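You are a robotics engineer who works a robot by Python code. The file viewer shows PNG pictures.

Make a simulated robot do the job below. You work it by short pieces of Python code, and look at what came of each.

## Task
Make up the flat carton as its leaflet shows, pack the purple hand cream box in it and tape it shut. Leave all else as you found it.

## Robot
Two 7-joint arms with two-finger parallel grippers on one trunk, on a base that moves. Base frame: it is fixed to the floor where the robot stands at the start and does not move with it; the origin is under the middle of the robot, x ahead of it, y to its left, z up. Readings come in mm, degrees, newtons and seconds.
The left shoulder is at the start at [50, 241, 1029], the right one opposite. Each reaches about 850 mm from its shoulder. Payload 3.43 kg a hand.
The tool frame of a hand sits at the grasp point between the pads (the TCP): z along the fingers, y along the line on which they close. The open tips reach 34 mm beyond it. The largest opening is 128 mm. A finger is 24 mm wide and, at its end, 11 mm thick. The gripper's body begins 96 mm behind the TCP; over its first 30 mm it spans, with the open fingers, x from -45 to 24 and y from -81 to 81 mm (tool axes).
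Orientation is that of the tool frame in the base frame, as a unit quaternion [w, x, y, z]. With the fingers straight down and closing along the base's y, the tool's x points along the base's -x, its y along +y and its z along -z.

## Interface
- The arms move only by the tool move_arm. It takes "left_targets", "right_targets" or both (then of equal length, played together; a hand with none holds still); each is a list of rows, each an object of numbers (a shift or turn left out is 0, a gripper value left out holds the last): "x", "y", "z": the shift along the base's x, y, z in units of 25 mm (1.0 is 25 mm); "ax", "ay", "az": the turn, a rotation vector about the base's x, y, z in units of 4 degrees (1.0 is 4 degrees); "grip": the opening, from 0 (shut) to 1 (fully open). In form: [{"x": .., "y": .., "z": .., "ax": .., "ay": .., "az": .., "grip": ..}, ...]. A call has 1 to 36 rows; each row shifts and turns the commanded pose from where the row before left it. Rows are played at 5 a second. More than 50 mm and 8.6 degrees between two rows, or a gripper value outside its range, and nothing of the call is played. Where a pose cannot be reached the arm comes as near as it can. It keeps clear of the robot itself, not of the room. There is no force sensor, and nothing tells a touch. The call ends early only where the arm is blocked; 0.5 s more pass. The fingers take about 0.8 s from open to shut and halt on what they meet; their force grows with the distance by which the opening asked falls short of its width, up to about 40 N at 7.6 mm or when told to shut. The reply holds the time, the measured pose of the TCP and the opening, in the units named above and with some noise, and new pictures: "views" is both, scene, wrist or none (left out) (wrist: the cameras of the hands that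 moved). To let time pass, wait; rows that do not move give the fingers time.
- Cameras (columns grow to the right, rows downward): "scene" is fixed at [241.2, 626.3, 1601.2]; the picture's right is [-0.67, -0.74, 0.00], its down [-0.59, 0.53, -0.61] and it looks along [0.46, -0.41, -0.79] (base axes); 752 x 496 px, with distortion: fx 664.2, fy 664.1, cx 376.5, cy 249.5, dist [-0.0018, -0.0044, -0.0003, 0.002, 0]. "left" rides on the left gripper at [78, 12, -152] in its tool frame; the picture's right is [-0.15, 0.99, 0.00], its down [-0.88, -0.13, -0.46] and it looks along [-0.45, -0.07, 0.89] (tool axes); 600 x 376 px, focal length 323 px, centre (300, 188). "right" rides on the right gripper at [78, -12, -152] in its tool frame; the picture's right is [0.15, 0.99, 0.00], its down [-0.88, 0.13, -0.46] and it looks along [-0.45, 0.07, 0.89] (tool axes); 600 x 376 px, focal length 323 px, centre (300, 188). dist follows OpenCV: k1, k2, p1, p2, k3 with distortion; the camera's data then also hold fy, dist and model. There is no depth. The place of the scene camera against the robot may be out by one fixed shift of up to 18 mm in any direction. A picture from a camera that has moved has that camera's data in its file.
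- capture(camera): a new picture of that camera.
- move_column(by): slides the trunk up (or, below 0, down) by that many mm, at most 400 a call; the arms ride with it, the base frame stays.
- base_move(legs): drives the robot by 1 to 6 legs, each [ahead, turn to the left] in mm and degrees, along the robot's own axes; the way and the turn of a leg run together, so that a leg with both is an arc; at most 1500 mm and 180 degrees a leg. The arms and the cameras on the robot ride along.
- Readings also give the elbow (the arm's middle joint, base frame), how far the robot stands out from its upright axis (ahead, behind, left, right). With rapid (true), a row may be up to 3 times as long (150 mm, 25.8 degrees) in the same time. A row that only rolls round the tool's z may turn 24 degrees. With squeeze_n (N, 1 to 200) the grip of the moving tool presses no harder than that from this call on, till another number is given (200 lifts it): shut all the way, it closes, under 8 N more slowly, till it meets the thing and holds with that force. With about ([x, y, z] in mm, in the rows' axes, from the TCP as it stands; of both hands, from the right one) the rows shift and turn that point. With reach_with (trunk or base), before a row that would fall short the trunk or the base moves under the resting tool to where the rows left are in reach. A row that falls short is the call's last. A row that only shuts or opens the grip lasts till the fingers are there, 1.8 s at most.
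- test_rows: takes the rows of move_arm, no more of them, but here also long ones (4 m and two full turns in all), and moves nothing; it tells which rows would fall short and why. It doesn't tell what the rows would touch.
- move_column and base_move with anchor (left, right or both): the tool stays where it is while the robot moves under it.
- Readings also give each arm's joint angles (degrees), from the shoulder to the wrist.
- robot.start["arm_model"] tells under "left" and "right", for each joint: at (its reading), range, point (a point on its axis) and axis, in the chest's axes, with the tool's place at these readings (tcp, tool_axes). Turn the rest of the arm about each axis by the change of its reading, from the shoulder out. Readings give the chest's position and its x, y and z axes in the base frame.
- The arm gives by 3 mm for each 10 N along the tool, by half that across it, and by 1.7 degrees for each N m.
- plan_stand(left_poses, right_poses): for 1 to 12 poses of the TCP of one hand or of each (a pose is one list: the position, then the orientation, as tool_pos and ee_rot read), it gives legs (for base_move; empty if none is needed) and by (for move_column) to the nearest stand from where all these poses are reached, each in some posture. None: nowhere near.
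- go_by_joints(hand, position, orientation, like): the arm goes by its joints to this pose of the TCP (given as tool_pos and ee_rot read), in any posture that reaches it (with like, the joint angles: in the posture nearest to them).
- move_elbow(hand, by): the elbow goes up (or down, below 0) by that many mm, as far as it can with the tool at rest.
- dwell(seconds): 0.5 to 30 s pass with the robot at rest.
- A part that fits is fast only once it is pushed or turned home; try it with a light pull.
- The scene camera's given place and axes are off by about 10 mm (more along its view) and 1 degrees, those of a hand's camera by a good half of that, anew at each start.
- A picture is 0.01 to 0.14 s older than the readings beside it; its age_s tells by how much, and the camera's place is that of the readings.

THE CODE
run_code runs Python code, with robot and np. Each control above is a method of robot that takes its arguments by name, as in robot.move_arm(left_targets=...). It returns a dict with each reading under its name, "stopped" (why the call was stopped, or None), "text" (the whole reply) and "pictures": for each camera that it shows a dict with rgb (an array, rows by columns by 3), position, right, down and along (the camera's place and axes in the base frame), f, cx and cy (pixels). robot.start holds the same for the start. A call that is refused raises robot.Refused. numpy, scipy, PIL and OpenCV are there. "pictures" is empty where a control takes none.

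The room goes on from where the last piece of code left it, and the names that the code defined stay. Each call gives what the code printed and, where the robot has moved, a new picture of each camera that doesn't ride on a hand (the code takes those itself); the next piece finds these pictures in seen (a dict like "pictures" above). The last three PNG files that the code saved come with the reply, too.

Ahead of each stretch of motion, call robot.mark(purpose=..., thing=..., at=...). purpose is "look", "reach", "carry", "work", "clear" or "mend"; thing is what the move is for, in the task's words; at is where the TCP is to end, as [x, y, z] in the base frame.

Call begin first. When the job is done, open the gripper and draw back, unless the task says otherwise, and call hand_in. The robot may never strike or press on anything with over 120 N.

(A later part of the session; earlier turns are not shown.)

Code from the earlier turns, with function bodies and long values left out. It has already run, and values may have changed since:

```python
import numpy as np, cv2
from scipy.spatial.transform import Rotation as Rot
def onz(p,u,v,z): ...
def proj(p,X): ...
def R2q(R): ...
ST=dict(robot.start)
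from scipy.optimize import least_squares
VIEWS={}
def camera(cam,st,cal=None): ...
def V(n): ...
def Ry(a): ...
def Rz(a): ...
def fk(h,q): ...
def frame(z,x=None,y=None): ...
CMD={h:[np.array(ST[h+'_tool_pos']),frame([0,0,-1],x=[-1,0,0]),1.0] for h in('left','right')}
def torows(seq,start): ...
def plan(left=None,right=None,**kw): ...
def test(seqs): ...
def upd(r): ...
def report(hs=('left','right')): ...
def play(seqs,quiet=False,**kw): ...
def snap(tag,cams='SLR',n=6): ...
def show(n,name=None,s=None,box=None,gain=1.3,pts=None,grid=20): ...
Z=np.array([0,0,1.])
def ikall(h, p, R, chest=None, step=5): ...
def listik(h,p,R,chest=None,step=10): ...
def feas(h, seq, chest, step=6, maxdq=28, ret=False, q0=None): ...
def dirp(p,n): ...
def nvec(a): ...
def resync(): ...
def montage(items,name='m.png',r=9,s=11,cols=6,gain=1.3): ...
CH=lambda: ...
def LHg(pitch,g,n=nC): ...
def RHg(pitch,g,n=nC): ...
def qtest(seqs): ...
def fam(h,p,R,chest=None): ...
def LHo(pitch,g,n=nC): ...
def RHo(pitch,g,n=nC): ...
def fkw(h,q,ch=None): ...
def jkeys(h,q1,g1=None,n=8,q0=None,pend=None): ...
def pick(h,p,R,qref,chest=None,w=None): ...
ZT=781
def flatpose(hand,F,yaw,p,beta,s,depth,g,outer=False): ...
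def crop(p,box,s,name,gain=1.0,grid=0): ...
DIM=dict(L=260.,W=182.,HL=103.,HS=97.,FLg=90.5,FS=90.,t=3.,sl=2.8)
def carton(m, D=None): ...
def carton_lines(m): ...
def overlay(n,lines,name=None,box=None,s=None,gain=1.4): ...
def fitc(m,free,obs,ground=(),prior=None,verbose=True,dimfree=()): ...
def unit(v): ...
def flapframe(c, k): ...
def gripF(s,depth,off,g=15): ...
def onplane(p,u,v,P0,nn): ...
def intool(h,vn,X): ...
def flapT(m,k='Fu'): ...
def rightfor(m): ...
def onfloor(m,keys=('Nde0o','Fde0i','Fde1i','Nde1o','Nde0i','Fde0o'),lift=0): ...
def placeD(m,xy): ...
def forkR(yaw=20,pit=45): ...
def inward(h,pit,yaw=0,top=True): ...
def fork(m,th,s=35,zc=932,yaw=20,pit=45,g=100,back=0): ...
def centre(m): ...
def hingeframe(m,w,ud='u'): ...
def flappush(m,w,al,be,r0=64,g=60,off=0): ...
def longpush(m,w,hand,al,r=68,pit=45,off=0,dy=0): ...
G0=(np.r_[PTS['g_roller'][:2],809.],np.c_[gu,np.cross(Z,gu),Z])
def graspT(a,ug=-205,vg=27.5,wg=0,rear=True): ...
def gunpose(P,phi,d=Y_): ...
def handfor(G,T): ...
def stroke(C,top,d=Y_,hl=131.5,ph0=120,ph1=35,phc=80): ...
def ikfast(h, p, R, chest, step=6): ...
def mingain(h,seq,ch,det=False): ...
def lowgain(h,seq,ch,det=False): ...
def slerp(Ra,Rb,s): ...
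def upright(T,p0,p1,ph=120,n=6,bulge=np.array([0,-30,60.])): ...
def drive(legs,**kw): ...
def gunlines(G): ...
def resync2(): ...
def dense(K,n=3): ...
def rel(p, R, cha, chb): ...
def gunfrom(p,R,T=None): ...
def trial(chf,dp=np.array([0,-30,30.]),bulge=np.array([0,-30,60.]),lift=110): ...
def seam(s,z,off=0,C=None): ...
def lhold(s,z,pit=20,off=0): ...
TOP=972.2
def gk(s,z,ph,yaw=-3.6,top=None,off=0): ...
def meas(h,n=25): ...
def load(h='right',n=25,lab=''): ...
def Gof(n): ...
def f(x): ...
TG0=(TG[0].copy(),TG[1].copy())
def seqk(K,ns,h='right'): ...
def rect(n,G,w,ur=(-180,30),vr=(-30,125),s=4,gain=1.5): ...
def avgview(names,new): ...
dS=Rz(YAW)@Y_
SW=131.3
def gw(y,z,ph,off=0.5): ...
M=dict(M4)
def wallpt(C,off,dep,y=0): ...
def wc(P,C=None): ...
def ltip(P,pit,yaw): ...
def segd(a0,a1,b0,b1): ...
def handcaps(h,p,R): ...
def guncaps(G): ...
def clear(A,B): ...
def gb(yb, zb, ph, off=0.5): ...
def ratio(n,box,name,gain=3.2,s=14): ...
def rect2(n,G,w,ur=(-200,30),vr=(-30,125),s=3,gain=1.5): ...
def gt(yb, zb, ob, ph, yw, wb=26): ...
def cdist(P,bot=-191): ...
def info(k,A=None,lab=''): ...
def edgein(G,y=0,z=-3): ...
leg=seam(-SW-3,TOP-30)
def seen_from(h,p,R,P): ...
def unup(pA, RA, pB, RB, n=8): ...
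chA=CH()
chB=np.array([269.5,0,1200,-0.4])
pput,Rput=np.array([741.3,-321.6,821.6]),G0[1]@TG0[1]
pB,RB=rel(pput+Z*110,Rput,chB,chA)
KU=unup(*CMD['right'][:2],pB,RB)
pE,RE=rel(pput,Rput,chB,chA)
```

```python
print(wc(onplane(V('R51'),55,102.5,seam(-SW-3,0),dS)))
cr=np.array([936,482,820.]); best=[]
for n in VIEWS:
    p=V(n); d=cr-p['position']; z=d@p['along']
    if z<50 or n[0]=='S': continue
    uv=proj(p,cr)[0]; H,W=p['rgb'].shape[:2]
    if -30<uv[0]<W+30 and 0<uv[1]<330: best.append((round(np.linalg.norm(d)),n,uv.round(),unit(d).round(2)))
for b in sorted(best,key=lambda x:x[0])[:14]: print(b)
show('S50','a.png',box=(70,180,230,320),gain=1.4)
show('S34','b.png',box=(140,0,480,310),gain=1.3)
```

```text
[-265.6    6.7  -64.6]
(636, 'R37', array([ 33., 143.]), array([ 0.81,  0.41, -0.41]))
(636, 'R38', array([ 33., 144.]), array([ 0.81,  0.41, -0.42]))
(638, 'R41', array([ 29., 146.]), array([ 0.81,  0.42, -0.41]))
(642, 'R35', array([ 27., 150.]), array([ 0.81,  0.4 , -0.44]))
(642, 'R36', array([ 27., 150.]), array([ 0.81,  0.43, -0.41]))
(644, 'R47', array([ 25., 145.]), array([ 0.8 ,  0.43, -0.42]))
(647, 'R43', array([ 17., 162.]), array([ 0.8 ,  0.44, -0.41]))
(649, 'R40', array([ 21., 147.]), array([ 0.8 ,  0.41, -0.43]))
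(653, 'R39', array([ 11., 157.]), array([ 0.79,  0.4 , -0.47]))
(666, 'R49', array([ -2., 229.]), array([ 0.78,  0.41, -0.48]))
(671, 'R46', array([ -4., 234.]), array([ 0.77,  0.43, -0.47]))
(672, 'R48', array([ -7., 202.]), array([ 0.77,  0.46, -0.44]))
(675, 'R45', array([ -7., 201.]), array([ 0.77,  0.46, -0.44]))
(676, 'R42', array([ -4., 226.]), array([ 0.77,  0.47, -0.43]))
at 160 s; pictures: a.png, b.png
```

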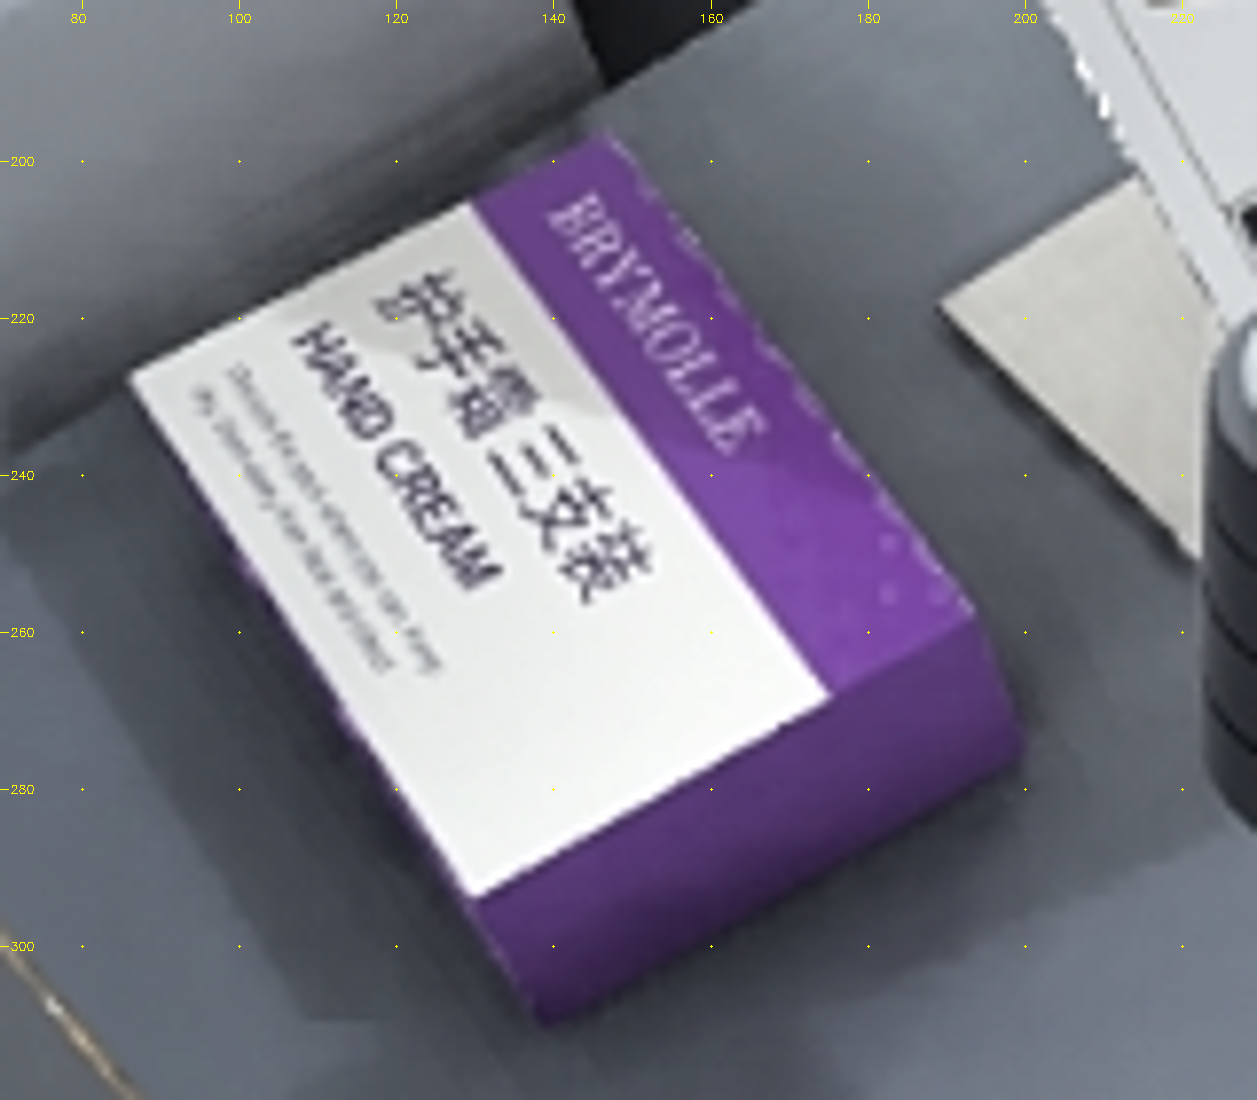

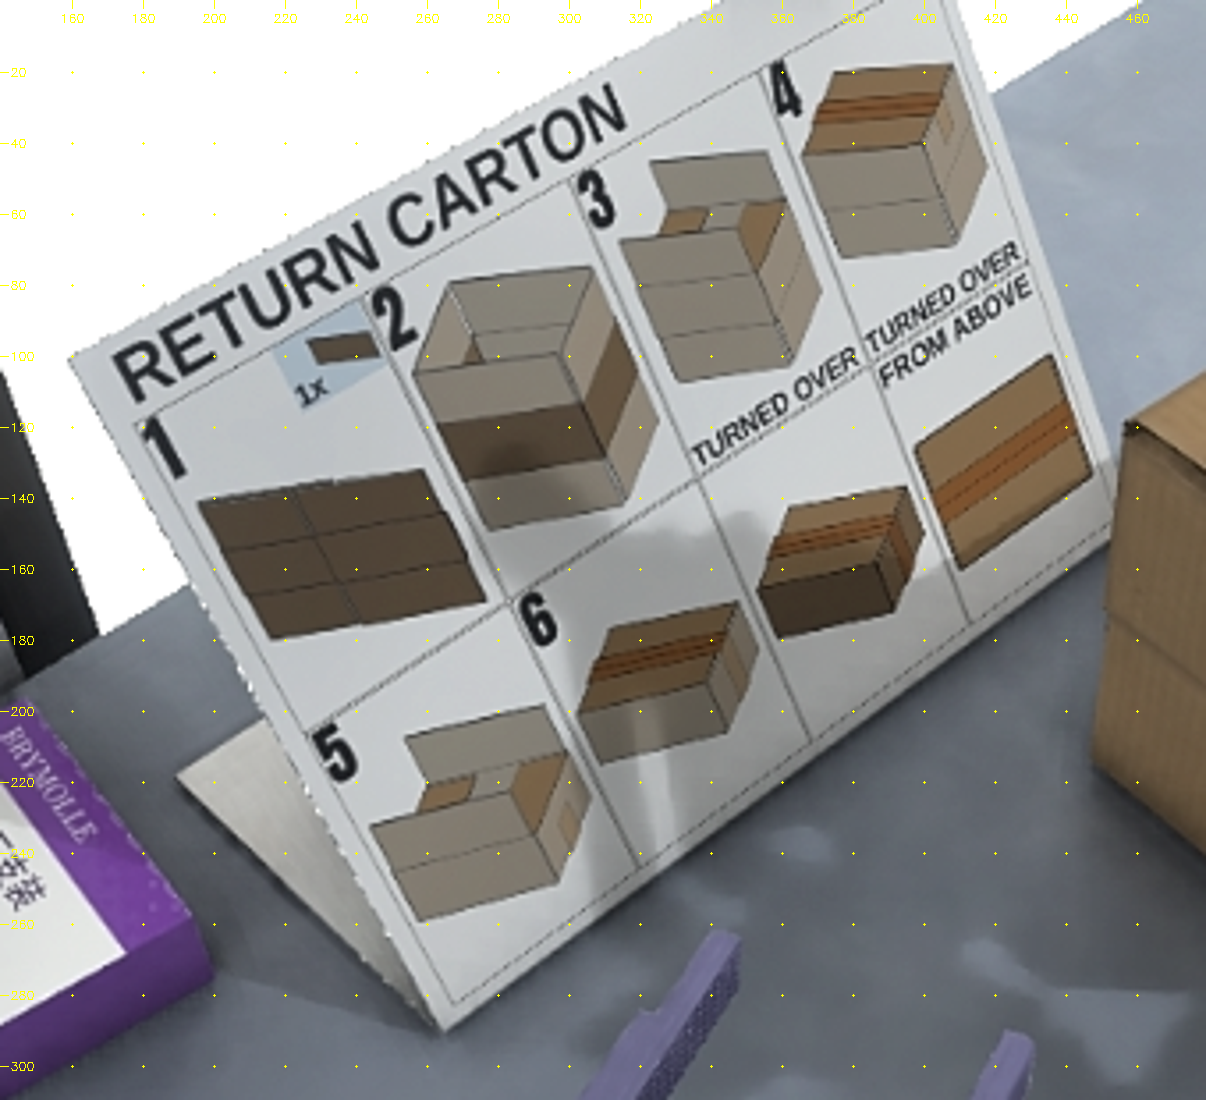

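```python
def boxpts(x):
    R=Rz(x[2]); o={}
    for a,sa in(('n',-1),('f',1)):
        for b,sb in(('r',-1),('l',1)):
            for c_,z in(('b',0),('t',x[5])): o[a+b+c_]=np.array([x[0],x[1],ZT+z])+R@[sa*x[3]/2,sb*x[4]/2,0]
    return o
def boxlines(x,col=(0,255,0)):
    o=boxpts(x); return [([o['nrt'],o['nlt'],o['flt'],o['frt'],o['nrt']],col),([o['nrb'],o['nlb'],o['flb'],o['frb'],o['nrb']],col)]+[([o[k+'b'],o[k+'t']],col) for k in('nr','nl','fr','fl')]
COBS=[('S50','flt',86,227.3),('S50','frt',146.7,195.6),('S50','nrt',193.7,257.5),('S50','nlt',129.7,294),('S50','nlb',139,310.3),('S50','nrb',200,275.7)]
def fitbox(x0,obs):
    f=lambda x:np.concatenate([proj(V(n),boxpts(x)[k])[0]-[u,v] for n,k,u,v in obs]); s=least_squares(f,x0); print(s.x.round(1),f(s.x).round(1)); return s.x
CR=fitbox([936,482,0,155,100,40],COBS)
bl=onz(V('S34'),265,291,ZT); br=onz(V('S50'),458,147,ZT); print('leaflet base',bl,br,'foot',onz(V('S50'),189,218,ZT+3))
e=unit(br-bl); tl=onplane(V('S34'),158.5,101,bl,e); print('top left',tl)
LF=(bl,br,tl)
show('R37','a.png',box=(0,40,160,220),gain=1.0)
```

```text
[923.1 479.9  -4.1 148.5  97.9  43.2] [-0.2 -0.3  0.   0.5 -0.1  0.3 -0.  -0.4 -0.   0.2  0.3 -0.3]
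leaflet base [759.41 382.31 781.  ] [776.62 -35.16 781.  ] foot [948.05 390.17 784.  ]
top left [ 910.83  388.55 1039.25]
at 160 s; pictures: a.png
```

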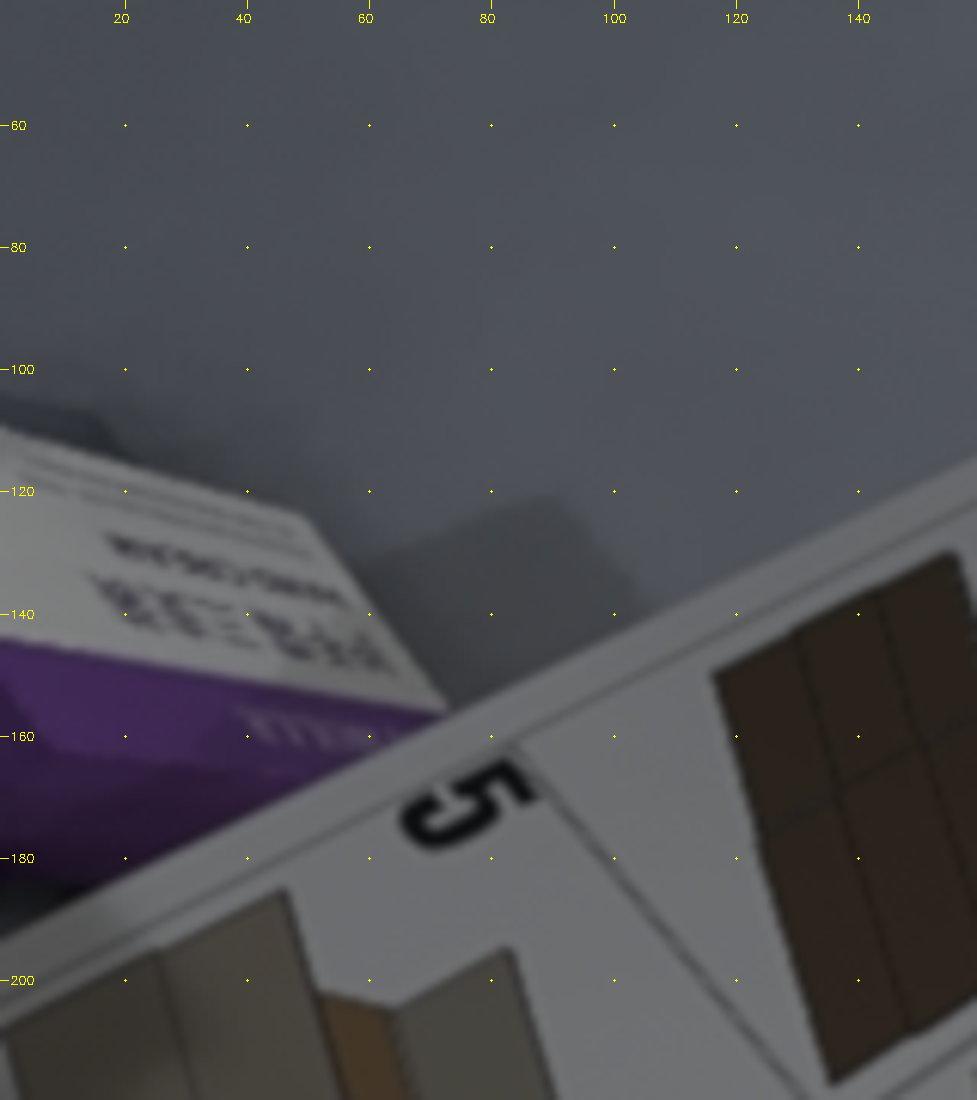

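```python
HLF=133.0
def flippose(h,C,roll,pit,sq=0,yaw=0):
    # C: point on the roll axis at mid length; roll about +y; pit: hand pitch (deg, wrist towards the camera side)
    sg=1 if h=='left' else -1; Rr=Rz(yaw)@Ry(roll); R=Rr@inward(h,pit)
    tip=np.array(C,float)+Rr@np.array([0,sg*(HLF-sq),0])
    cx=12*np.clip(pit/6,-1,1)   # the edge of the tip that leads
    return tip-34*R[:,2]-(R[:,0]*cx)*1.0,R
def flipseq(h,C0,C1,zl=945,n=12,p0=14,p1=18):
    out=[flippose(h,C0,0,p0),flippose(h,(C1[0],(C0[1]*2+C1[1])/3,zl),0,p0)]
    for i in range(1,n+1):
        s=i/n; out.append(flippose(h,(C1[0],C0[1]+(C1[1]-C0[1])*(1+2*s)/3,zl),180*s,p0+(-p1-p0)*s))
    out.append(flippose(h,C1,180,-p1)); return out
for bx,hd in ((270,0),(290,-5),(275,-8),(300,-2)):
  for cz in (1200,1140,1080):
    ch=np.array([bx,0,cz,hd]); row=[]
    for h in('left','right'): row.append(feas(h,flipseq(h,(595,-61,890),(625,-40,863)),ch))
    for t in (10,15):
        R=Rz(-4)@frame(np.array([np.sin(np.radians(t)),0,-np.cos(np.radians(t))]),x=[1,0,0]); row.append(feas('left',[(np.array([918,480,812.]),R),(np.array([890,485,880.]),R)],ch))
    row.append(feas('right',[(pput+Z*110,Rput),(pput,Rput)],ch))
    print(bx,hd,cz,row)
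```

```text
270 0 1200 [(31, None), (39, None), (-1, 0), (-1, 0), (21, None)]
270 0 1140 [(24, None), (32, None), (-1, 0), (29, None), (16, None)]
270 0 1080 [(19, None), (28, None), (17, None), (35, None), (13, None)]
290 -5 1200 [(24, None), (38, None), (34, None), (44, None), (21, None)]
290 -5 1140 [(17, None), (32, None), (40, None), (46, None), (16, None)]
290 -5 1080 [(12, None), (28, None), (35, None), (41, None), (13, None)]
275 -8 1200 [(25, None), (42, None), (30, None), (41, None), (18, None)]
275 -8 1140 [(18, None), (37, None), (40, None), (46, None), (16, None)]
275 -8 1080 [(13, None), (33, None), (35, None), (39, None), (12, None)]
300 -2 1200 [(24, None), (35, None), (33, None), (43, None), (20, None)]
300 -2 1140 [(17, None), (28, None), (40, None), (46, None), (18, None)]
300 -2 1080 [(12, None), (24, None), (35, None), (41, None), (12, None)]
at 160 s; pictures: none, as the robot has not moved
```

```python
robot.mark(purpose='carry',thing='tape gun',at=[float(v) for v in pput])
pre=(CMD['right'][0].copy(),CMD['right'][1].copy()); chA=CH()
drive([[250,-10.3]],anchor='left')
resync2(); chB=CH(); print(chB)
KU2=[(*rel(k[0],k[1],chA,chB),None) for k in KU[3:]]
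dp=pput+Z*110-KU2[-1][0]; dr=Rot.from_matrix(Rput@KU2[-1][1].T).as_rotvec(); print(dp,np.degrees(dr))
n=len(KU2); KU2=[(k[0]+dp*(i+1)/n,Rot.from_rotvec(dr*(i+1)/n).as_matrix()@k[1],None) for i,k in enumerate(KU2)]
sq=plan(right=KU2+[(pput+Z*14,Rput,None)],v=25,w=7.5); test(sq)
for p,R,g in sq['right'][::3]:
    G=gunfrom(p,R); print(p.round(),'roller',G[0].round(),'butt',(G[0]+G[1]@[-290,26,0]).round(),'cam',(p+R@[107,-12,-152]).round())
```

```text
stopped: None base [274.6, -8.4, -5.0]
left pos [ 590.4  232.4 1020.4] err [-4.6 -2.6  0.4] rot err [ 0.22 -0.16 -0.09] gap 102.0 q [60.9, 103.6, -85.3, 118.3, -17.0, 63.3, -107.5] elb [326.8, 535.2, 1225.9]
right pos [ 727.3 -464.  1122.9] err [ 0.02  0.34 -0.25] rot err [-0.1  -0.01  0.3 ] gap 21.7 q [29.3, 115.7, -47.7, 121.7, -114.0, -9.5, -10.3] elb [233.0, -533.0, 1308.5]
t 165.6 chest [276.2, -10.9, 1198.5] base [274.6, -8.4, -5.0]
[ 276.2  -10.9 1198.5   -5. ]
[20.36 48.56  3.2 ] [-0.  -0.   4.6]
TEST 27 rows: right hand would fall short: row 10, 11, 12, 13, 14, 15, 16, 17, 18, 19, 20, 21, 22 (row 10: joint 2, 5 at its end (1 is at the shoulder); short by 5.0 mm and 4.0 degrees; another posture of the arm reaches the last pose; with reach_with the robot looks for a place from which the rows are in reach)
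[ 728. -463. 1121.] roller [ 641. -597.  997.] butt [ 775. -389. 1151.] cam [ 586. -413. 1231.]
[ 729. -452. 1105.] roller [ 660. -626. 1028.] butt [ 762. -366. 1110.] cam [ 595. -406. 1226.]
[ 731. -436. 1085.] roller [ 704. -634. 1058.] butt [ 739. -345. 1067.] cam [ 606. -396. 1217.]
[ 732. -416. 1061.] roller [ 763. -616. 1073.] butt [ 710. -333. 1027.] cam [ 618. -385. 1205.]
[ 734. -395. 1033.] roller [ 829. -570. 1064.] butt [ 682. -329.  993.] cam [ 634. -376. 1189.]
[ 736. -372. 1002.] roller [ 888. -502. 1031.] butt [ 661. -332.  965.] cam [ 655. -367. 1169.]
[ 739. -346.  969.] roller [ 929. -413.  982.] butt [ 650. -337.  942.] cam [ 681. -353. 1146.]
[ 741. -322.  934.] roller [ 943. -318.  921.] butt [ 653. -346.  919.] cam [ 713. -339. 1117.]
[ 741. -322.  867.] roller [ 942. -315.  853.] butt [ 653. -347.  853.] cam [ 715. -339. 1051.]
at 166 s; pictures: scene
```

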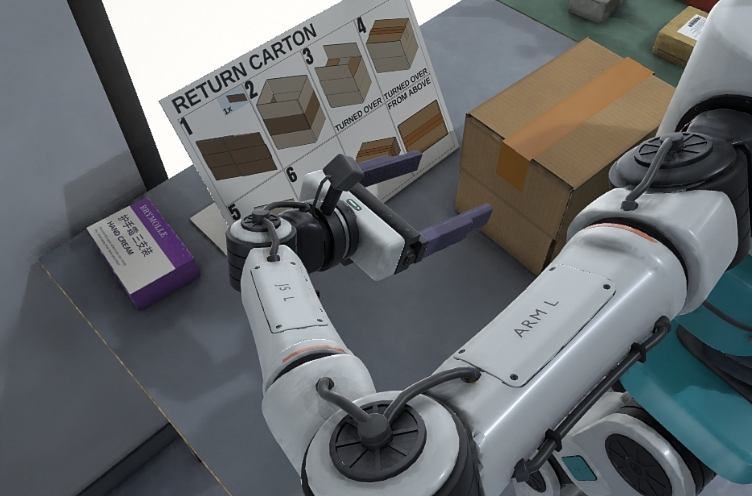

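```python
q0=np.array(ST['right_joint angles']); ch=CH()
for dz in (110,70):
    qb=pick('right',pput+Z*dz,Rput,np.array([88,38,-98,66,-80,106,-164.]))[1]; print(dz,qb.round())
    for s in np.linspace(0,1,11):
        p,R,E=fkw('right',q0+(qb-q0)*s); G=gunfrom(p,R); print('  ',round(s,1),p.round(),'roller',G[0].round(),'roll',(G[0]+G[1]@[-105,58,0]).round(),'butt',(G[0]+G[1]@[-290,26,0]).round(),'cam',(p+R@[107,-12,-152]).round(),'elb',E[3].round())
for k in KU2[:3]:
    print(k[0].round())
    for sw,q,E,mg in ikall('right',k[0],k[1],ch,12):
        if q[5]>0 and 40<sw<135 and mg>8: print('    ',sw,q.round(),round(mg))
```

```text
110 [  88.   30.  -97.   63.  -81.  107. -164.]
   0.0 [ 728. -466. 1123.] roller [ 640. -593.  994.] roll [ 707. -553. 1085.] butt [ 777. -394. 1156.] cam [ 586. -414. 1232.] elb [ 233. -536. 1311.]
   0.1 [ 744. -510. 1075.] roller [ 638. -648.  974.] roll [ 714. -600. 1053.] butt [ 800. -438. 1093.] cam [ 614. -431. 1184.] elb [ 245. -552. 1268.]
   0.2 [ 756. -530. 1019.] roller [ 640. -681.  953.] roll [ 725. -622. 1013.] butt [ 813. -457. 1019.] cam [ 640. -437. 1131.] elb [ 267. -562. 1228.]
   0.3 [ 766. -527.  961.] roller [ 657. -694.  934.] roll [ 744. -621.  973.] butt [ 814. -450.  943.] cam [ 660. -429. 1079.] elb [ 297. -566. 1193.]
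   0.4 [ 772. -504.  912.] roller [ 692. -689.  921.] roll [ 769. -599.  935.] butt [ 803. -423.  878.] cam [ 670. -410. 1036.] elb [ 334. -563. 1166.]
   0.5 [ 774. -470.  874.] roller [ 744. -666.  911.] roll [ 799. -559.  905.] butt [ 779. -389.  829.] cam [ 673. -388. 1007.] elb [ 375. -554. 1147.]
   0.6 [ 772. -431.  853.] roller [ 806. -623.  905.] roll [ 826. -506.  885.] butt [ 746. -357.  803.] cam [ 670. -368.  996.] elb [ 419. -538. 1137.]
   0.7 [ 766. -394.  848.] roller [ 867. -560.  902.] roll [ 845. -445.  874.] butt [ 711. -336.  800.] cam [ 669. -355. 1002.] elb [ 463. -516. 1137.]
   0.8 [ 758. -363.  860.] roller [ 915. -482.  902.] roll [ 852. -384.  876.] butt [ 681. -330.  820.] cam [ 674. -349. 1026.] elb [ 504. -488. 1145.]
   0.9 [ 749. -340.  889.] roller [ 942. -397.  906.] roll [ 846. -327.  890.] butt [ 661. -336.  860.] cam [ 689. -345. 1065.] elb [ 540. -456. 1162.]
   1.0 [ 741. -322.  932.] roller [ 943. -315.  918.] roll [ 828. -279.  918.] butt [ 653. -347.  918.] cam [ 715. -339. 1115.] elb [ 569. -418. 1185.]
70 [  85.   29. -100.   61.  -81.  102. -165.]
   0.0 [ 728. -466. 1123.] roller [ 640. -593.  994.] roll [ 707. -553. 1085.] butt [ 777. -394. 1156.] cam [ 586. -414. 1232.] elb [ 233. -536. 1311.]
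   0.1 [ 743. -510. 1072.] roller [ 637. -649.  971.] roll [ 714. -601. 1049.] butt [ 800. -439. 1090.] cam [ 614. -432. 1181.] elb [ 246. -553. 1267.]
   0.2 [ 755. -531. 1011.] roller [ 639. -682.  945.] roll [ 724. -623. 1006.] butt [ 812. -457. 1011.] cam [ 639. -438. 1124.] elb [ 268. -563. 1227.]
   0.3 [ 764. -527.  950.] roller [ 655. -695.  922.] roll [ 742. -622.  960.] butt [ 812. -450.  931.] cam [ 658. -430. 1069.] elb [ 298. -566. 1191.]
   0.4 [ 769. -504.  895.] roller [ 690. -689.  904.] roll [ 767. -599.  919.] butt [ 799. -423.  861.] cam [ 668. -411. 1021.] elb [ 335. -563. 1163.]
   0.5 [ 770. -469.  853.] roller [ 741. -665.  890.] roll [ 795. -558.  884.] butt [ 774. -388.  809.] cam [ 669. -388.  987.] elb [ 377. -552. 1142.]
   0.6 [ 767. -430.  828.] roller [ 803. -621.  880.] roll [ 821. -505.  859.] butt [ 740. -356.  778.] cam [ 666. -368.  972.] elb [ 421. -536. 1131.]
   0.7 [ 760. -393.  819.] roller [ 863. -558.  872.] roll [ 840. -444.  844.] butt [ 705. -335.  772.] cam [ 665. -354.  974.] elb [ 464. -513. 1129.]
   0.8 [ 753. -362.  827.] roller [ 912. -481.  868.] roll [ 847. -382.  842.] butt [ 676. -330.  788.] cam [ 671. -348.  994.] elb [ 505. -484. 1136.]
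   0.9 [ 746. -339.  852.] roller [ 939. -396.  869.] roll [ 843. -326.  853.] butt [ 658. -336.  824.] cam [ 687. -345. 1029.] elb [ 542. -451. 1150.]
   1.0 [ 741. -322.  892.] roller [ 942. -315.  878.] roll [ 828. -279.  878.] butt [ 653. -347.  878.] cam [ 715. -339. 1075.] elb [ 572. -412. 1171.]
[ 730. -447. 1098.]
     48 [  7.  61.  24. 112. -93.  77. -77.] 32
     60 [ -3.  70.  26. 112. -87.  67. -77.] 32
     72 [-22.  78.  37. 112. -79.  57. -78.] 32
     84 [102.  97. -94. 112. -71.  47. -81.] 32
     96 [ 41. 101. -40. 112. -60.  38. -88.] 32
     108 [ 20. 109. -27. 112. -44.  30. -99.] 32
     120 [  10.  118.  -24.  112.  -20.   24. -118.] 29
     132 [   2.  127.  -25.  112.    9.   23. -142.] 20
[ 732. -421. 1067.]
     48 [ 37.  60.  -5. 100. -94.  98. -95.] 17
     60 [ 41.  69. -16. 100. -86.  88. -95.] 27
     72 [ 54.  77. -37. 100. -79.  79. -96.] 36
     84 [ 98.  81. -87. 100. -71.  70. -99.] 44
     96 [ -36.  103.   39.  100.  -61.   62. -103.] 30
     108 [ -21.  111.   17.  100.  -50.   54. -109.] 36
     120 [ -17.  120.    5.  100.  -37.   47. -118.] 27
     132 [ -16.  129.   -3.  100.  -22.   43. -129.] 18
[ 734. -390. 1027.]
     60 [  62.   56.  -39.   88.  -91.  106. -114.] 9
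     72 [  75.   62.  -59.   88.  -83.   98. -115.] 17
     84 [  92.   64.  -83.   88.  -75.   90. -117.] 25
     96 [ 110.   64. -108.   88.  -66.   82. -119.] 33
     108 [ 126.   60. -130.   88.  -57.   74. -124.] 17
     108 [ -54.  120.   50.   88.  -57.   74. -124.] 12
     120 [ -45.  127.   33.   88.  -46.   67. -129.] 20
     132 [ -39.  134.   20.   88.  -35.   62. -136.] 13
at 166 s; pictures: none, as the robot has not moved
```

```python
KU0=[(*rel(k[0],k[1],chA,chB),None) for k in KU[3:]]
def variant(wts,shift=np.zeros(3)):
    K=[(k[0]+dp*w+shift*(1-w),Rot.from_rotvec(dr*w).as_matrix()@k[1],None) for w,k in zip(wts,KU0)]
    return plan(right=K+[(pput+Z*14,Rput,None)],v=25,w=7.5)
for wts,sh in (([0,0,0.3,0.7,1],(0,0,0)),([0,0,0.3,0.7,1],(0,-25,0)),([0,0,0.3,0.7,1],(25,0,0)),([0,0,0.3,0.7,1],(0,0,25)),([0,0,0.3,0.7,1],(0,0,-25)),([0,0,0.3,0.7,1],(0,30,0))):
    sq=variant(wts,np.array(sh,float)); r=robot.test_rows(right_targets=torows(sq['right'],CMD['right'])); print(sh,r['text'][:150])
qb=pick('right',KU2[1][0],KU2[1][1],np.array([54,77,-37,100,-79,79,-96.]))[1]; print(qb.round())
for s in np.linspace(0,1,6):
    p,R,E=fkw('right',q0+(qb-q0)*s); G=gunfrom(p,R); print('  ',round(s,1),p.round(),'roller',G[0].round(),'roll',(G[0]+G[1]@[-105,58,0]).round(),'butt',(G[0]+G[1]@[-290,26,0]).round())
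```

```text
(0, 0, 0) right hand would fall short: row 10, 11, 12, 13, 14, 15, 16, 17, 18, 19, 20, 21, 22 (row 10: joint 2, 5 at its end (1 is at the shoulder); short by 4.
(0, -25, 0) right hand would fall short: row 11, 12, 13, 14, 15, 16, 17, 18, 19, 20, 21, 22 (row 11: joint 2, 5 at its end (1 is at the shoulder); short by 13.0 m
(25, 0, 0) right hand would fall short: row 10, 11, 12, 13, 14, 15, 16, 17, 18, 19, 20, 21, 22 (row 10: joint 2, 5 at its end (1 is at the shoulder); short by 5.
(0, 0, 25) right hand would fall short: row 10, 11, 12, 13, 14, 15, 16, 17, 18, 19, 20, 21, 22 (row 10: joint 2, 5 at its end (1 is at the shoulder); short by 10
(0, 0, -25) right hand would fall short: row 11, 12, 13, 14, 15, 16, 17, 18, 19, 20, 21, 22 (row 11: joint 2, 5 at its end (1 is at the shoulder); short by 10.0 m
(0, 30, 0) right hand would fall short: row 10, 11, 12, 13, 14, 15, 16, 17, 18, 19, 20, 21, 22 (row 10: joint 2, 5 at its end (1 is at the shoulder); short by 9.
[ 54.  77. -37. 100. -79.  79. -96.]
   0.0 [ 728. -466. 1123.] roller [ 640. -593.  994.] roll [ 707. -553. 1085.] butt [ 777. -394. 1156.]
   0.2 [ 751. -500. 1107.] roller [ 644. -641. 1010.] roll [ 721. -591. 1087.] butt [ 807. -428. 1123.]
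   0.4 [ 762. -511. 1087.] roller [ 647. -666. 1026.] roll [ 732. -604. 1084.] butt [ 818. -437. 1084.]
   0.6 [ 763. -498. 1069.] roller [ 664. -672. 1042.] roll [ 747. -594. 1080.] butt [ 807. -419. 1051.]
   0.8 [ 753. -465. 1061.] roller [ 698. -659. 1058.] roll [ 764. -560. 1078.] butt [ 773. -379. 1032.]
   1.0 [ 732. -421. 1067.] roller [ 748. -622. 1072.] roll [ 776. -506. 1084.] butt [ 717. -335. 1035.]
at 166 s; pictures: scene
```

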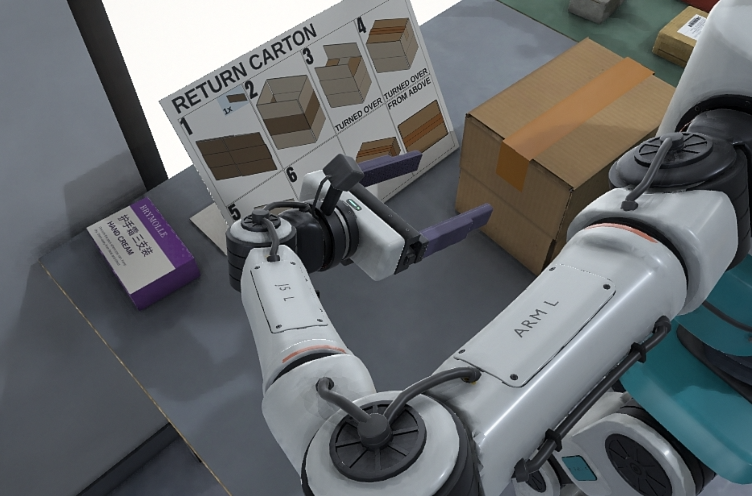

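```python
def gbj(h,p,R,like):
    r=robot.go_by_joints(hand=h,position=[float(v) for v in p],orientation=[float(v) for v in R2q(R)],like=[float(v) for v in like]); upd(r)
    CMD[h][0]=np.array(p,float); CMD[h][1]=R; print('stopped',r['stopped']); report([h]); return r
gbj('right',KU2[1][0],KU2[1][1],qb)
sq=plan(right=KU2[2:]+[(pput+Z*14,Rput,None)],v=25,w=7.5); r=test(sq)
if 'every row' in r['text']:
    play(sq)
    snap('52')
    Gn=Gof('S52'); print(Gn)
    overlay('R52',gunlines(Gn),'a.png')
    overlay('S52',gunlines(Gn),'b.png',box=(470,0,680,130))
```

```text
Traceback (most recent call last):
  File "code144", line 4, in <module>
    gbj('right',KU2[1][0],KU2[1][1],qb)
    ~~~^^^^^^^^^^^^^^^^^^^^^^^^^^^^^^^^
  File "code144", line 2, in gbj
    r=robot.go_by_joints(hand=h,position=[float(v) for v in p],orientation=[float(v) for v in R2q(R)],like=[float(v) for v in like]); upd(r)
Refused: it found no way there; nothing moved
at 166 s; pictures: scene
```

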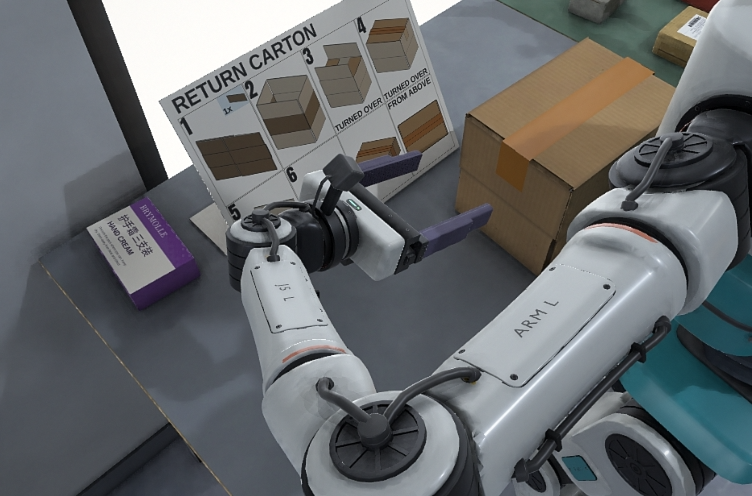

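```python
pR,RR=CMD['right'][:2]
for sw,q,E,mg in ikall('right',pR,RR,ch,4):
    if 60<sw<140 and q[1]>0 and q[4]<20 and (q[1]>90)==(sw>86): print(sw,q.round(),E.round(),round(mg))
print(q0,ST['right_elbow'])
K=jkeys('right',qb,n=8,pend=KU2[1][:2])
sq=plan(right=K+KU2[2:]+[(pput+Z*14,Rput,None)],v=28,w=7.5); r=test(sq)
```

```text
64 [-31.  63.  46. 122. -94.  39. -54.] [ 227. -533. 1082.] 22
68 [-36.  65.  49. 122. -92.  36. -54.] [ 222. -537. 1098.] 22
72 [-43.  68.  54. 122. -91.  32. -54.] [ 217. -541. 1115.] 22
76 [-51.  69.  59. 122. -89.  29. -54.] [ 214. -545. 1132.] 15
80 [-60.  71.  65. 122. -87.  25. -54.] [ 211. -547. 1149.] 6
88 [ 98. 107. -98. 122. -81.  18. -56.] [ 209. -550. 1185.] 22
92 [ 87. 107. -89. 122. -77.  15. -58.] [ 209. -551. 1203.] 22
96 [ 75. 107. -80. 122. -71.  11. -63.] [ 210. -550. 1221.] 22
100 [ 64. 108. -71. 122. -60.   8. -72.] [ 212. -549. 1239.] 22
104 [ 54. 109. -64. 122. -38.   5. -92.] [ 216. -547. 1256.] 22
108 [  45.  111.  -58.  122.    7.    4. -135.] [ 220. -545. 1273.] 22
112 [  37.  113.  -53.  122. -135.   -6.    8.] [ 225. -541. 1290.] 22
116 [  31.  115.  -49.  122. -117.   -9.   -8.] [ 231. -537. 1307.] 22
120 [  25.  117.  -46.  122. -107.  -12.  -16.] [ 238. -532. 1322.] 22
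124 [  20.  120.  -43.  122. -102.  -15.  -19.] [ 246. -527. 1338.] 22
128 [ 16. 122. -41. 122. -98. -19. -21.] [ 254. -521. 1352.] 22
132 [ 12. 125. -40. 122. -95. -22. -23.] [ 264. -514. 1366.] 22
136 [  8. 128. -39. 122. -93. -26. -23.] [ 274. -507. 1379.] 19
[  29.3  115.7  -47.7  121.7 -114.    -9.5  -10.3] [233.0, -533.0, 1308.5]
TEST 29 rows: every row is in reach
at 166 s; pictures: scene
```

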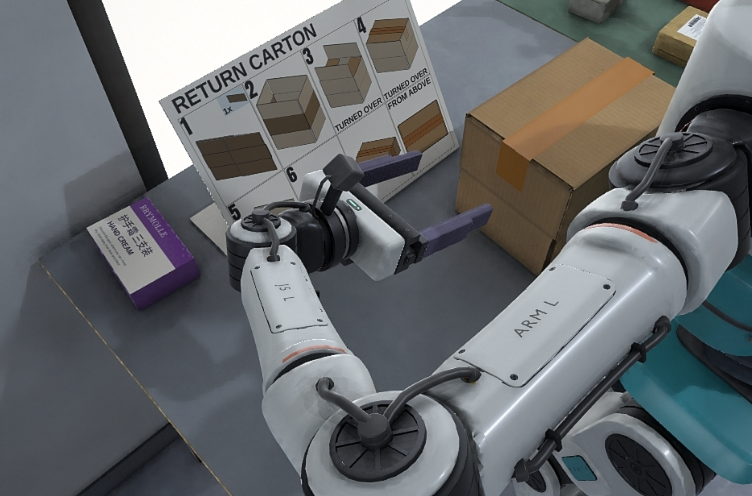

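```python
play(sq)
snap('52')
Gn=Gof('S52'); print(Gn)
overlay('R52',gunlines(Gn),'a.png')
overlay('S52',gunlines(Gn),'b.png',box=(470,0,680,130))
```

```text
right pos [ 738.9 -321.5  836.7] err [-2.4  0.1  1.1] rot err [-0.41 -0.39 -0.03] gap 21.7 q [76.8, 27.3, -95.3, 56.6, -88.6, 99.3, -166.9] elb [567.3, -404.7, 1132.4]
t 172.4 chest [276.9, -9.9, 1198.6] base [274.6, -8.4, -5.0]
(array([ 939.82, -315.14,  823.37]), array([[ 0.98, -0.2 , -0.01],
       [ 0.2 ,  0.98,  0.01],
       [ 0.  , -0.01,  1.  ]]))
at 172 s; pictures: scene, a.png, b.png
```

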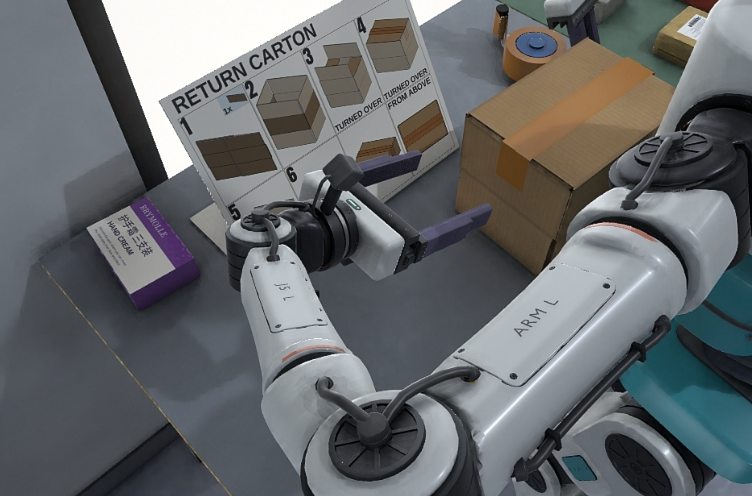

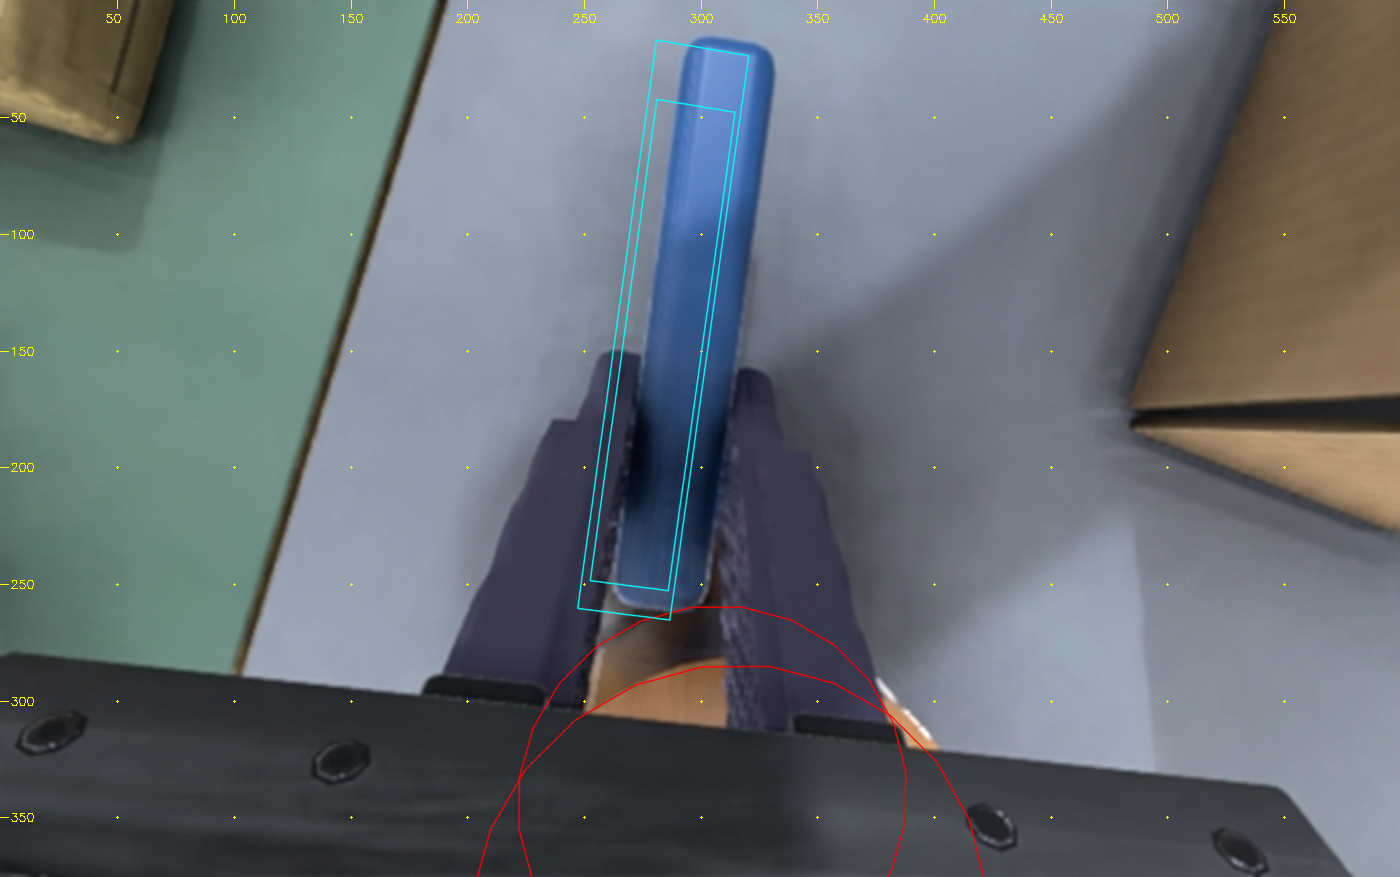

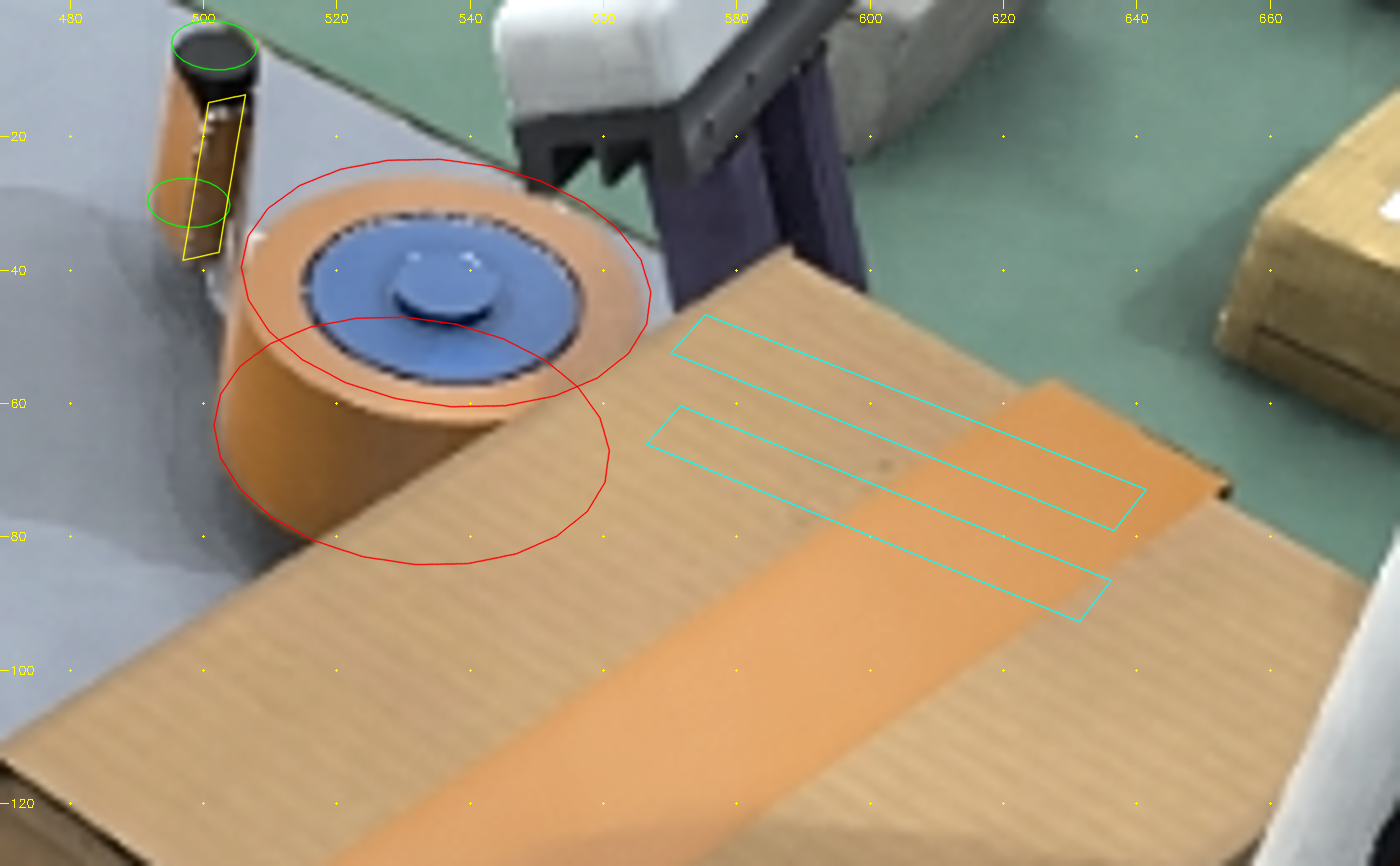

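```python
obs=[('S50','Fur0o',587,37),('S50','Nuh1o',694,97.5),('S50','Fuh1o',465.5,113.5),('S50','Nuh0o',573,190),('S50','Lde1o',539.5,277),('S50','Nde0o',545,277),('S50','Nde1o',649,193),('S50','Ldh1o',552.5,238.5),('S50','Ldh0o',459.5,166.5),
('L50','Fuh1o',218.5,115.5),('L50','Nuh0o',400,91),('L50','Lde0o',263.5,225),('L50','Lde1o',385.5,213.5),('L50','Fur0o',242,21),('L50','Nur1o',358,2.5),('L50','Ldh0o',246.5,183),('L50','Ldh1o',391,166),
('R51','Fuh0o',166.5,70),('R51','Rde1o',90.5,151.5),('R51','Rdh1o',123,118.5)]
montage([(o[0],o[1],o[2],o[3]) for o in obs],'a.png',gain=1.4,cols=7)
M5=fitc(M,['x','y','rz','th'],obs,dimfree=['L','W'])
```

```text
{'x': 686.9, 'y': 64.9, 'z': 920.5, 'rx': -0.0, 'ry': -0.1, 'rz': -0.7, 'th': 89.1, 'uF': 90.0, 'uL': 90.0, 'uN': 90.0, 'uR': 90.0, 'dF': 0.0, 'dL': -0.6, 'dN': 0.0, 'dR': 0.7} {'L': 260.5, 'W': 179.0}
[('S50', 'Lde1o', [-1.2, -0.7]), ('S50', 'Nde1o', [-0.8, -2.1]), ('L50', 'Nur1o', [0.4, -1.2]), ('R51', 'Fuh0o', [-1.4, 0.6])] []
at 172 s; pictures: a.png
```

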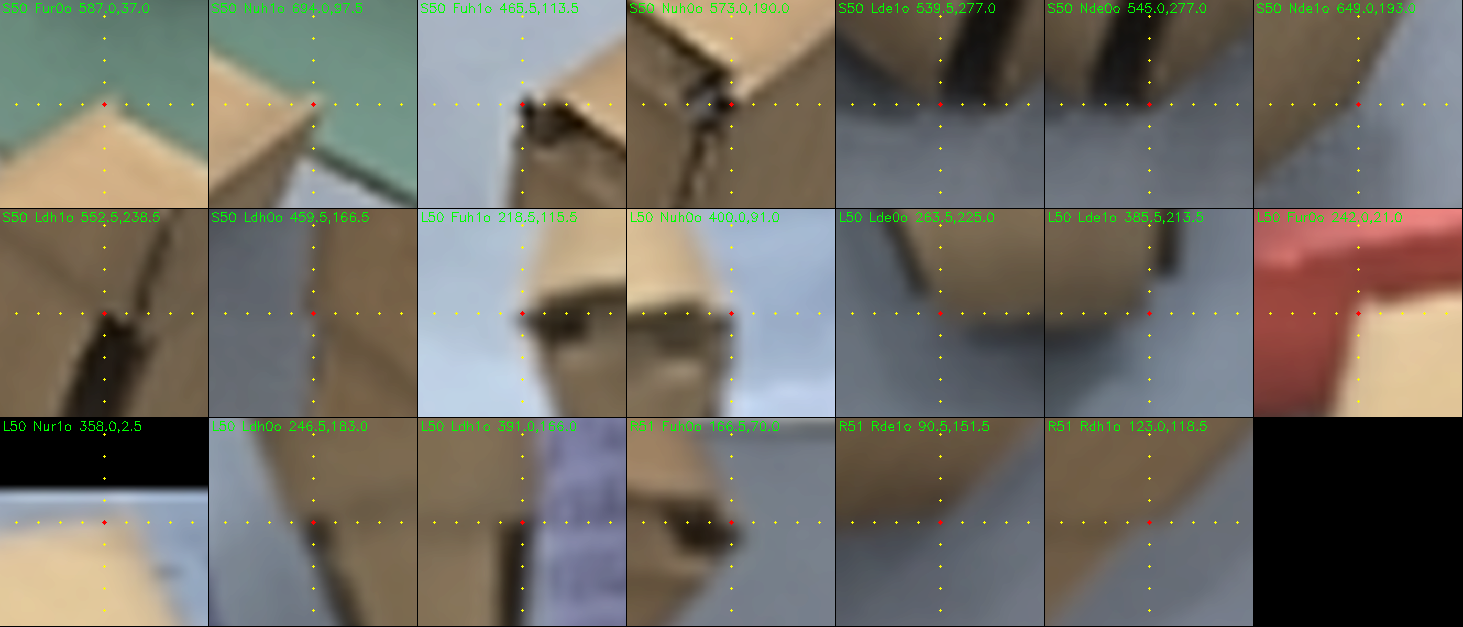

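```python
DIM['L']=260.5; M=dict(M5); Cc=centre(M); print(Cc); HLF=133.25
def flippose(h,C,roll,pit,gap=0,yaw=0):
    sg=1 if h=='left' else -1; Rr=Rz(yaw)@Ry(roll); R=Rr@inward(h,pit)
    tip=np.array(C,float)+Rr@np.array([0,sg*(HLF+gap+10*abs(np.sin(np.radians(pit)))),0])
    return tip-34*R[:,2],R
C0=np.array([Cc[0],Cc[1],896.]); Y0=-1.5
robot.mark(purpose='carry',thing='tape gun',at=[float(v) for v in pput])
play({'right':[[pput+Z*5,Rput,0.],[pput-Z*1.2,Rput,0.]]},quiet=True); load('right')
robot.mark(purpose='clear',thing='tape gun',at=[float(v) for v in pput+Z*70])
play({'right':[[pput-Z*1.2,Rput,0.45]]},quiet=True); print(ST['right_finger_gap'])
pr,Rr_=flippose('right',C0+Z*8,0,14,40,Y0); pl,Rl_=flippose('left',C0+Z*8,0,14,40,Y0)
KRr=[(pput-Rput[:,2]*70,Rput,0.55),(np.array([720,-335,945.]),slerp(Rput,Rr_,0.25),0.7),(np.array([640,-335,950.]),slerp(Rput,Rr_,0.75),0.8),(pr,Rr_,0.8)]
sr=plan(right=KRr,v=30,w=7.5)['right']; sl=plan(left=[(pl,Rl_,0.8)],n=len(sr))['left']
for p,R,g in sr[::2]:
    pts=np.array([p+R@[a,b,c] for a,b,c in [(12,g*64+11,34),(-12,g*64+11,34),(12,-g*64-11,34),(-12,-g*64-11,34),(-45,81,-96),(-45,-81,-96),(24,81,-96),(24,-81,-96),(107,-12,-152)]])
    print(p.round(),'max y',pts[:,1].max().round(),'min z',pts[:,2].min().round())
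sq={'left':sl,'right':sr}; test(sq)
```

```text
[595.75 -62.68 970.48]
 right dp [-1.1 -0.7  2.1] drot [ 0.31 -0.25 -0.05] roller s -244.2 off 352.0 z 809.4 (moved [-1.  -0.8  3.1]) phi -178.6
57.7
[ 749. -320.  831.] max y -223.0 min z 795.0
[ 770. -315.  876.] max y -218.0 min z 840.0
[ 757. -322.  917.] max y -242.0 min z 878.0
[ 724. -335.  944.] max y -273.0 min z 902.0
[ 702. -335.  947.] max y -268.0 min z 903.0
[ 682. -335.  949.] max y -267.0 min z 906.0
[ 663. -335.  950.] max y -270.0 min z 910.0
[ 642. -335.  950.] max y -277.0 min z 915.0
[ 618. -316.  939.] max y -268.0 min z 910.0
[ 595. -279.  917.] max y -242.0 min z 896.0
TEST 20 rows: every row is in reach
at 174 s; pictures: scene
```

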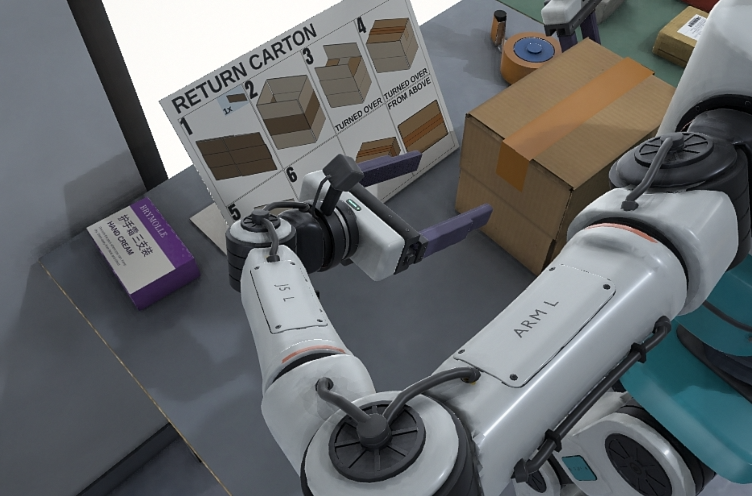

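```python
KRr[0]=(pput+Z*60,Rput,0.5); KRr[1]=(np.array([715,-335,940.]),slerp(Rput,Rr_,0.25),0.7)
sr=plan(right=KRr,v=30,w=7.5)['right']; sl=plan(left=[(pl,Rl_,0.8)],n=len(sr))['left']
robot.mark(purpose='reach',thing='carton end walls',at=[float(v) for v in pr])
play({'left':sl,'right':sr})
snap('53')
overlay('L53',carton_lines(M),'a.png'); overlay('R53',carton_lines(M),'b.png')
```

```text
left pos [598.6 147.  911.1] err [-2.61  1.09 -1.13] rot err [-0.04 -0.22  0.03] gap 102.0 q [51.0, 81.7, -94.6, 111.5, -9.3, 48.2, -127.8] elb [425.9, 522.9, 1158.7]
right pos [ 588.4 -272.9  912.7] err [-1.88 -1.64  0.47] rot err [-0.36 -0.08 -0.11] gap 101.9 q [47.1, 77.9, -83.6, 96.7, -16.2, 66.1, -121.2] elb [341.2, -559.8, 1145.7]
t 178.1 chest [276.0, -8.2, 1198.7] base [274.6, -8.4, -5.0]
at 178 s; pictures: scene, a.png, b.png
```

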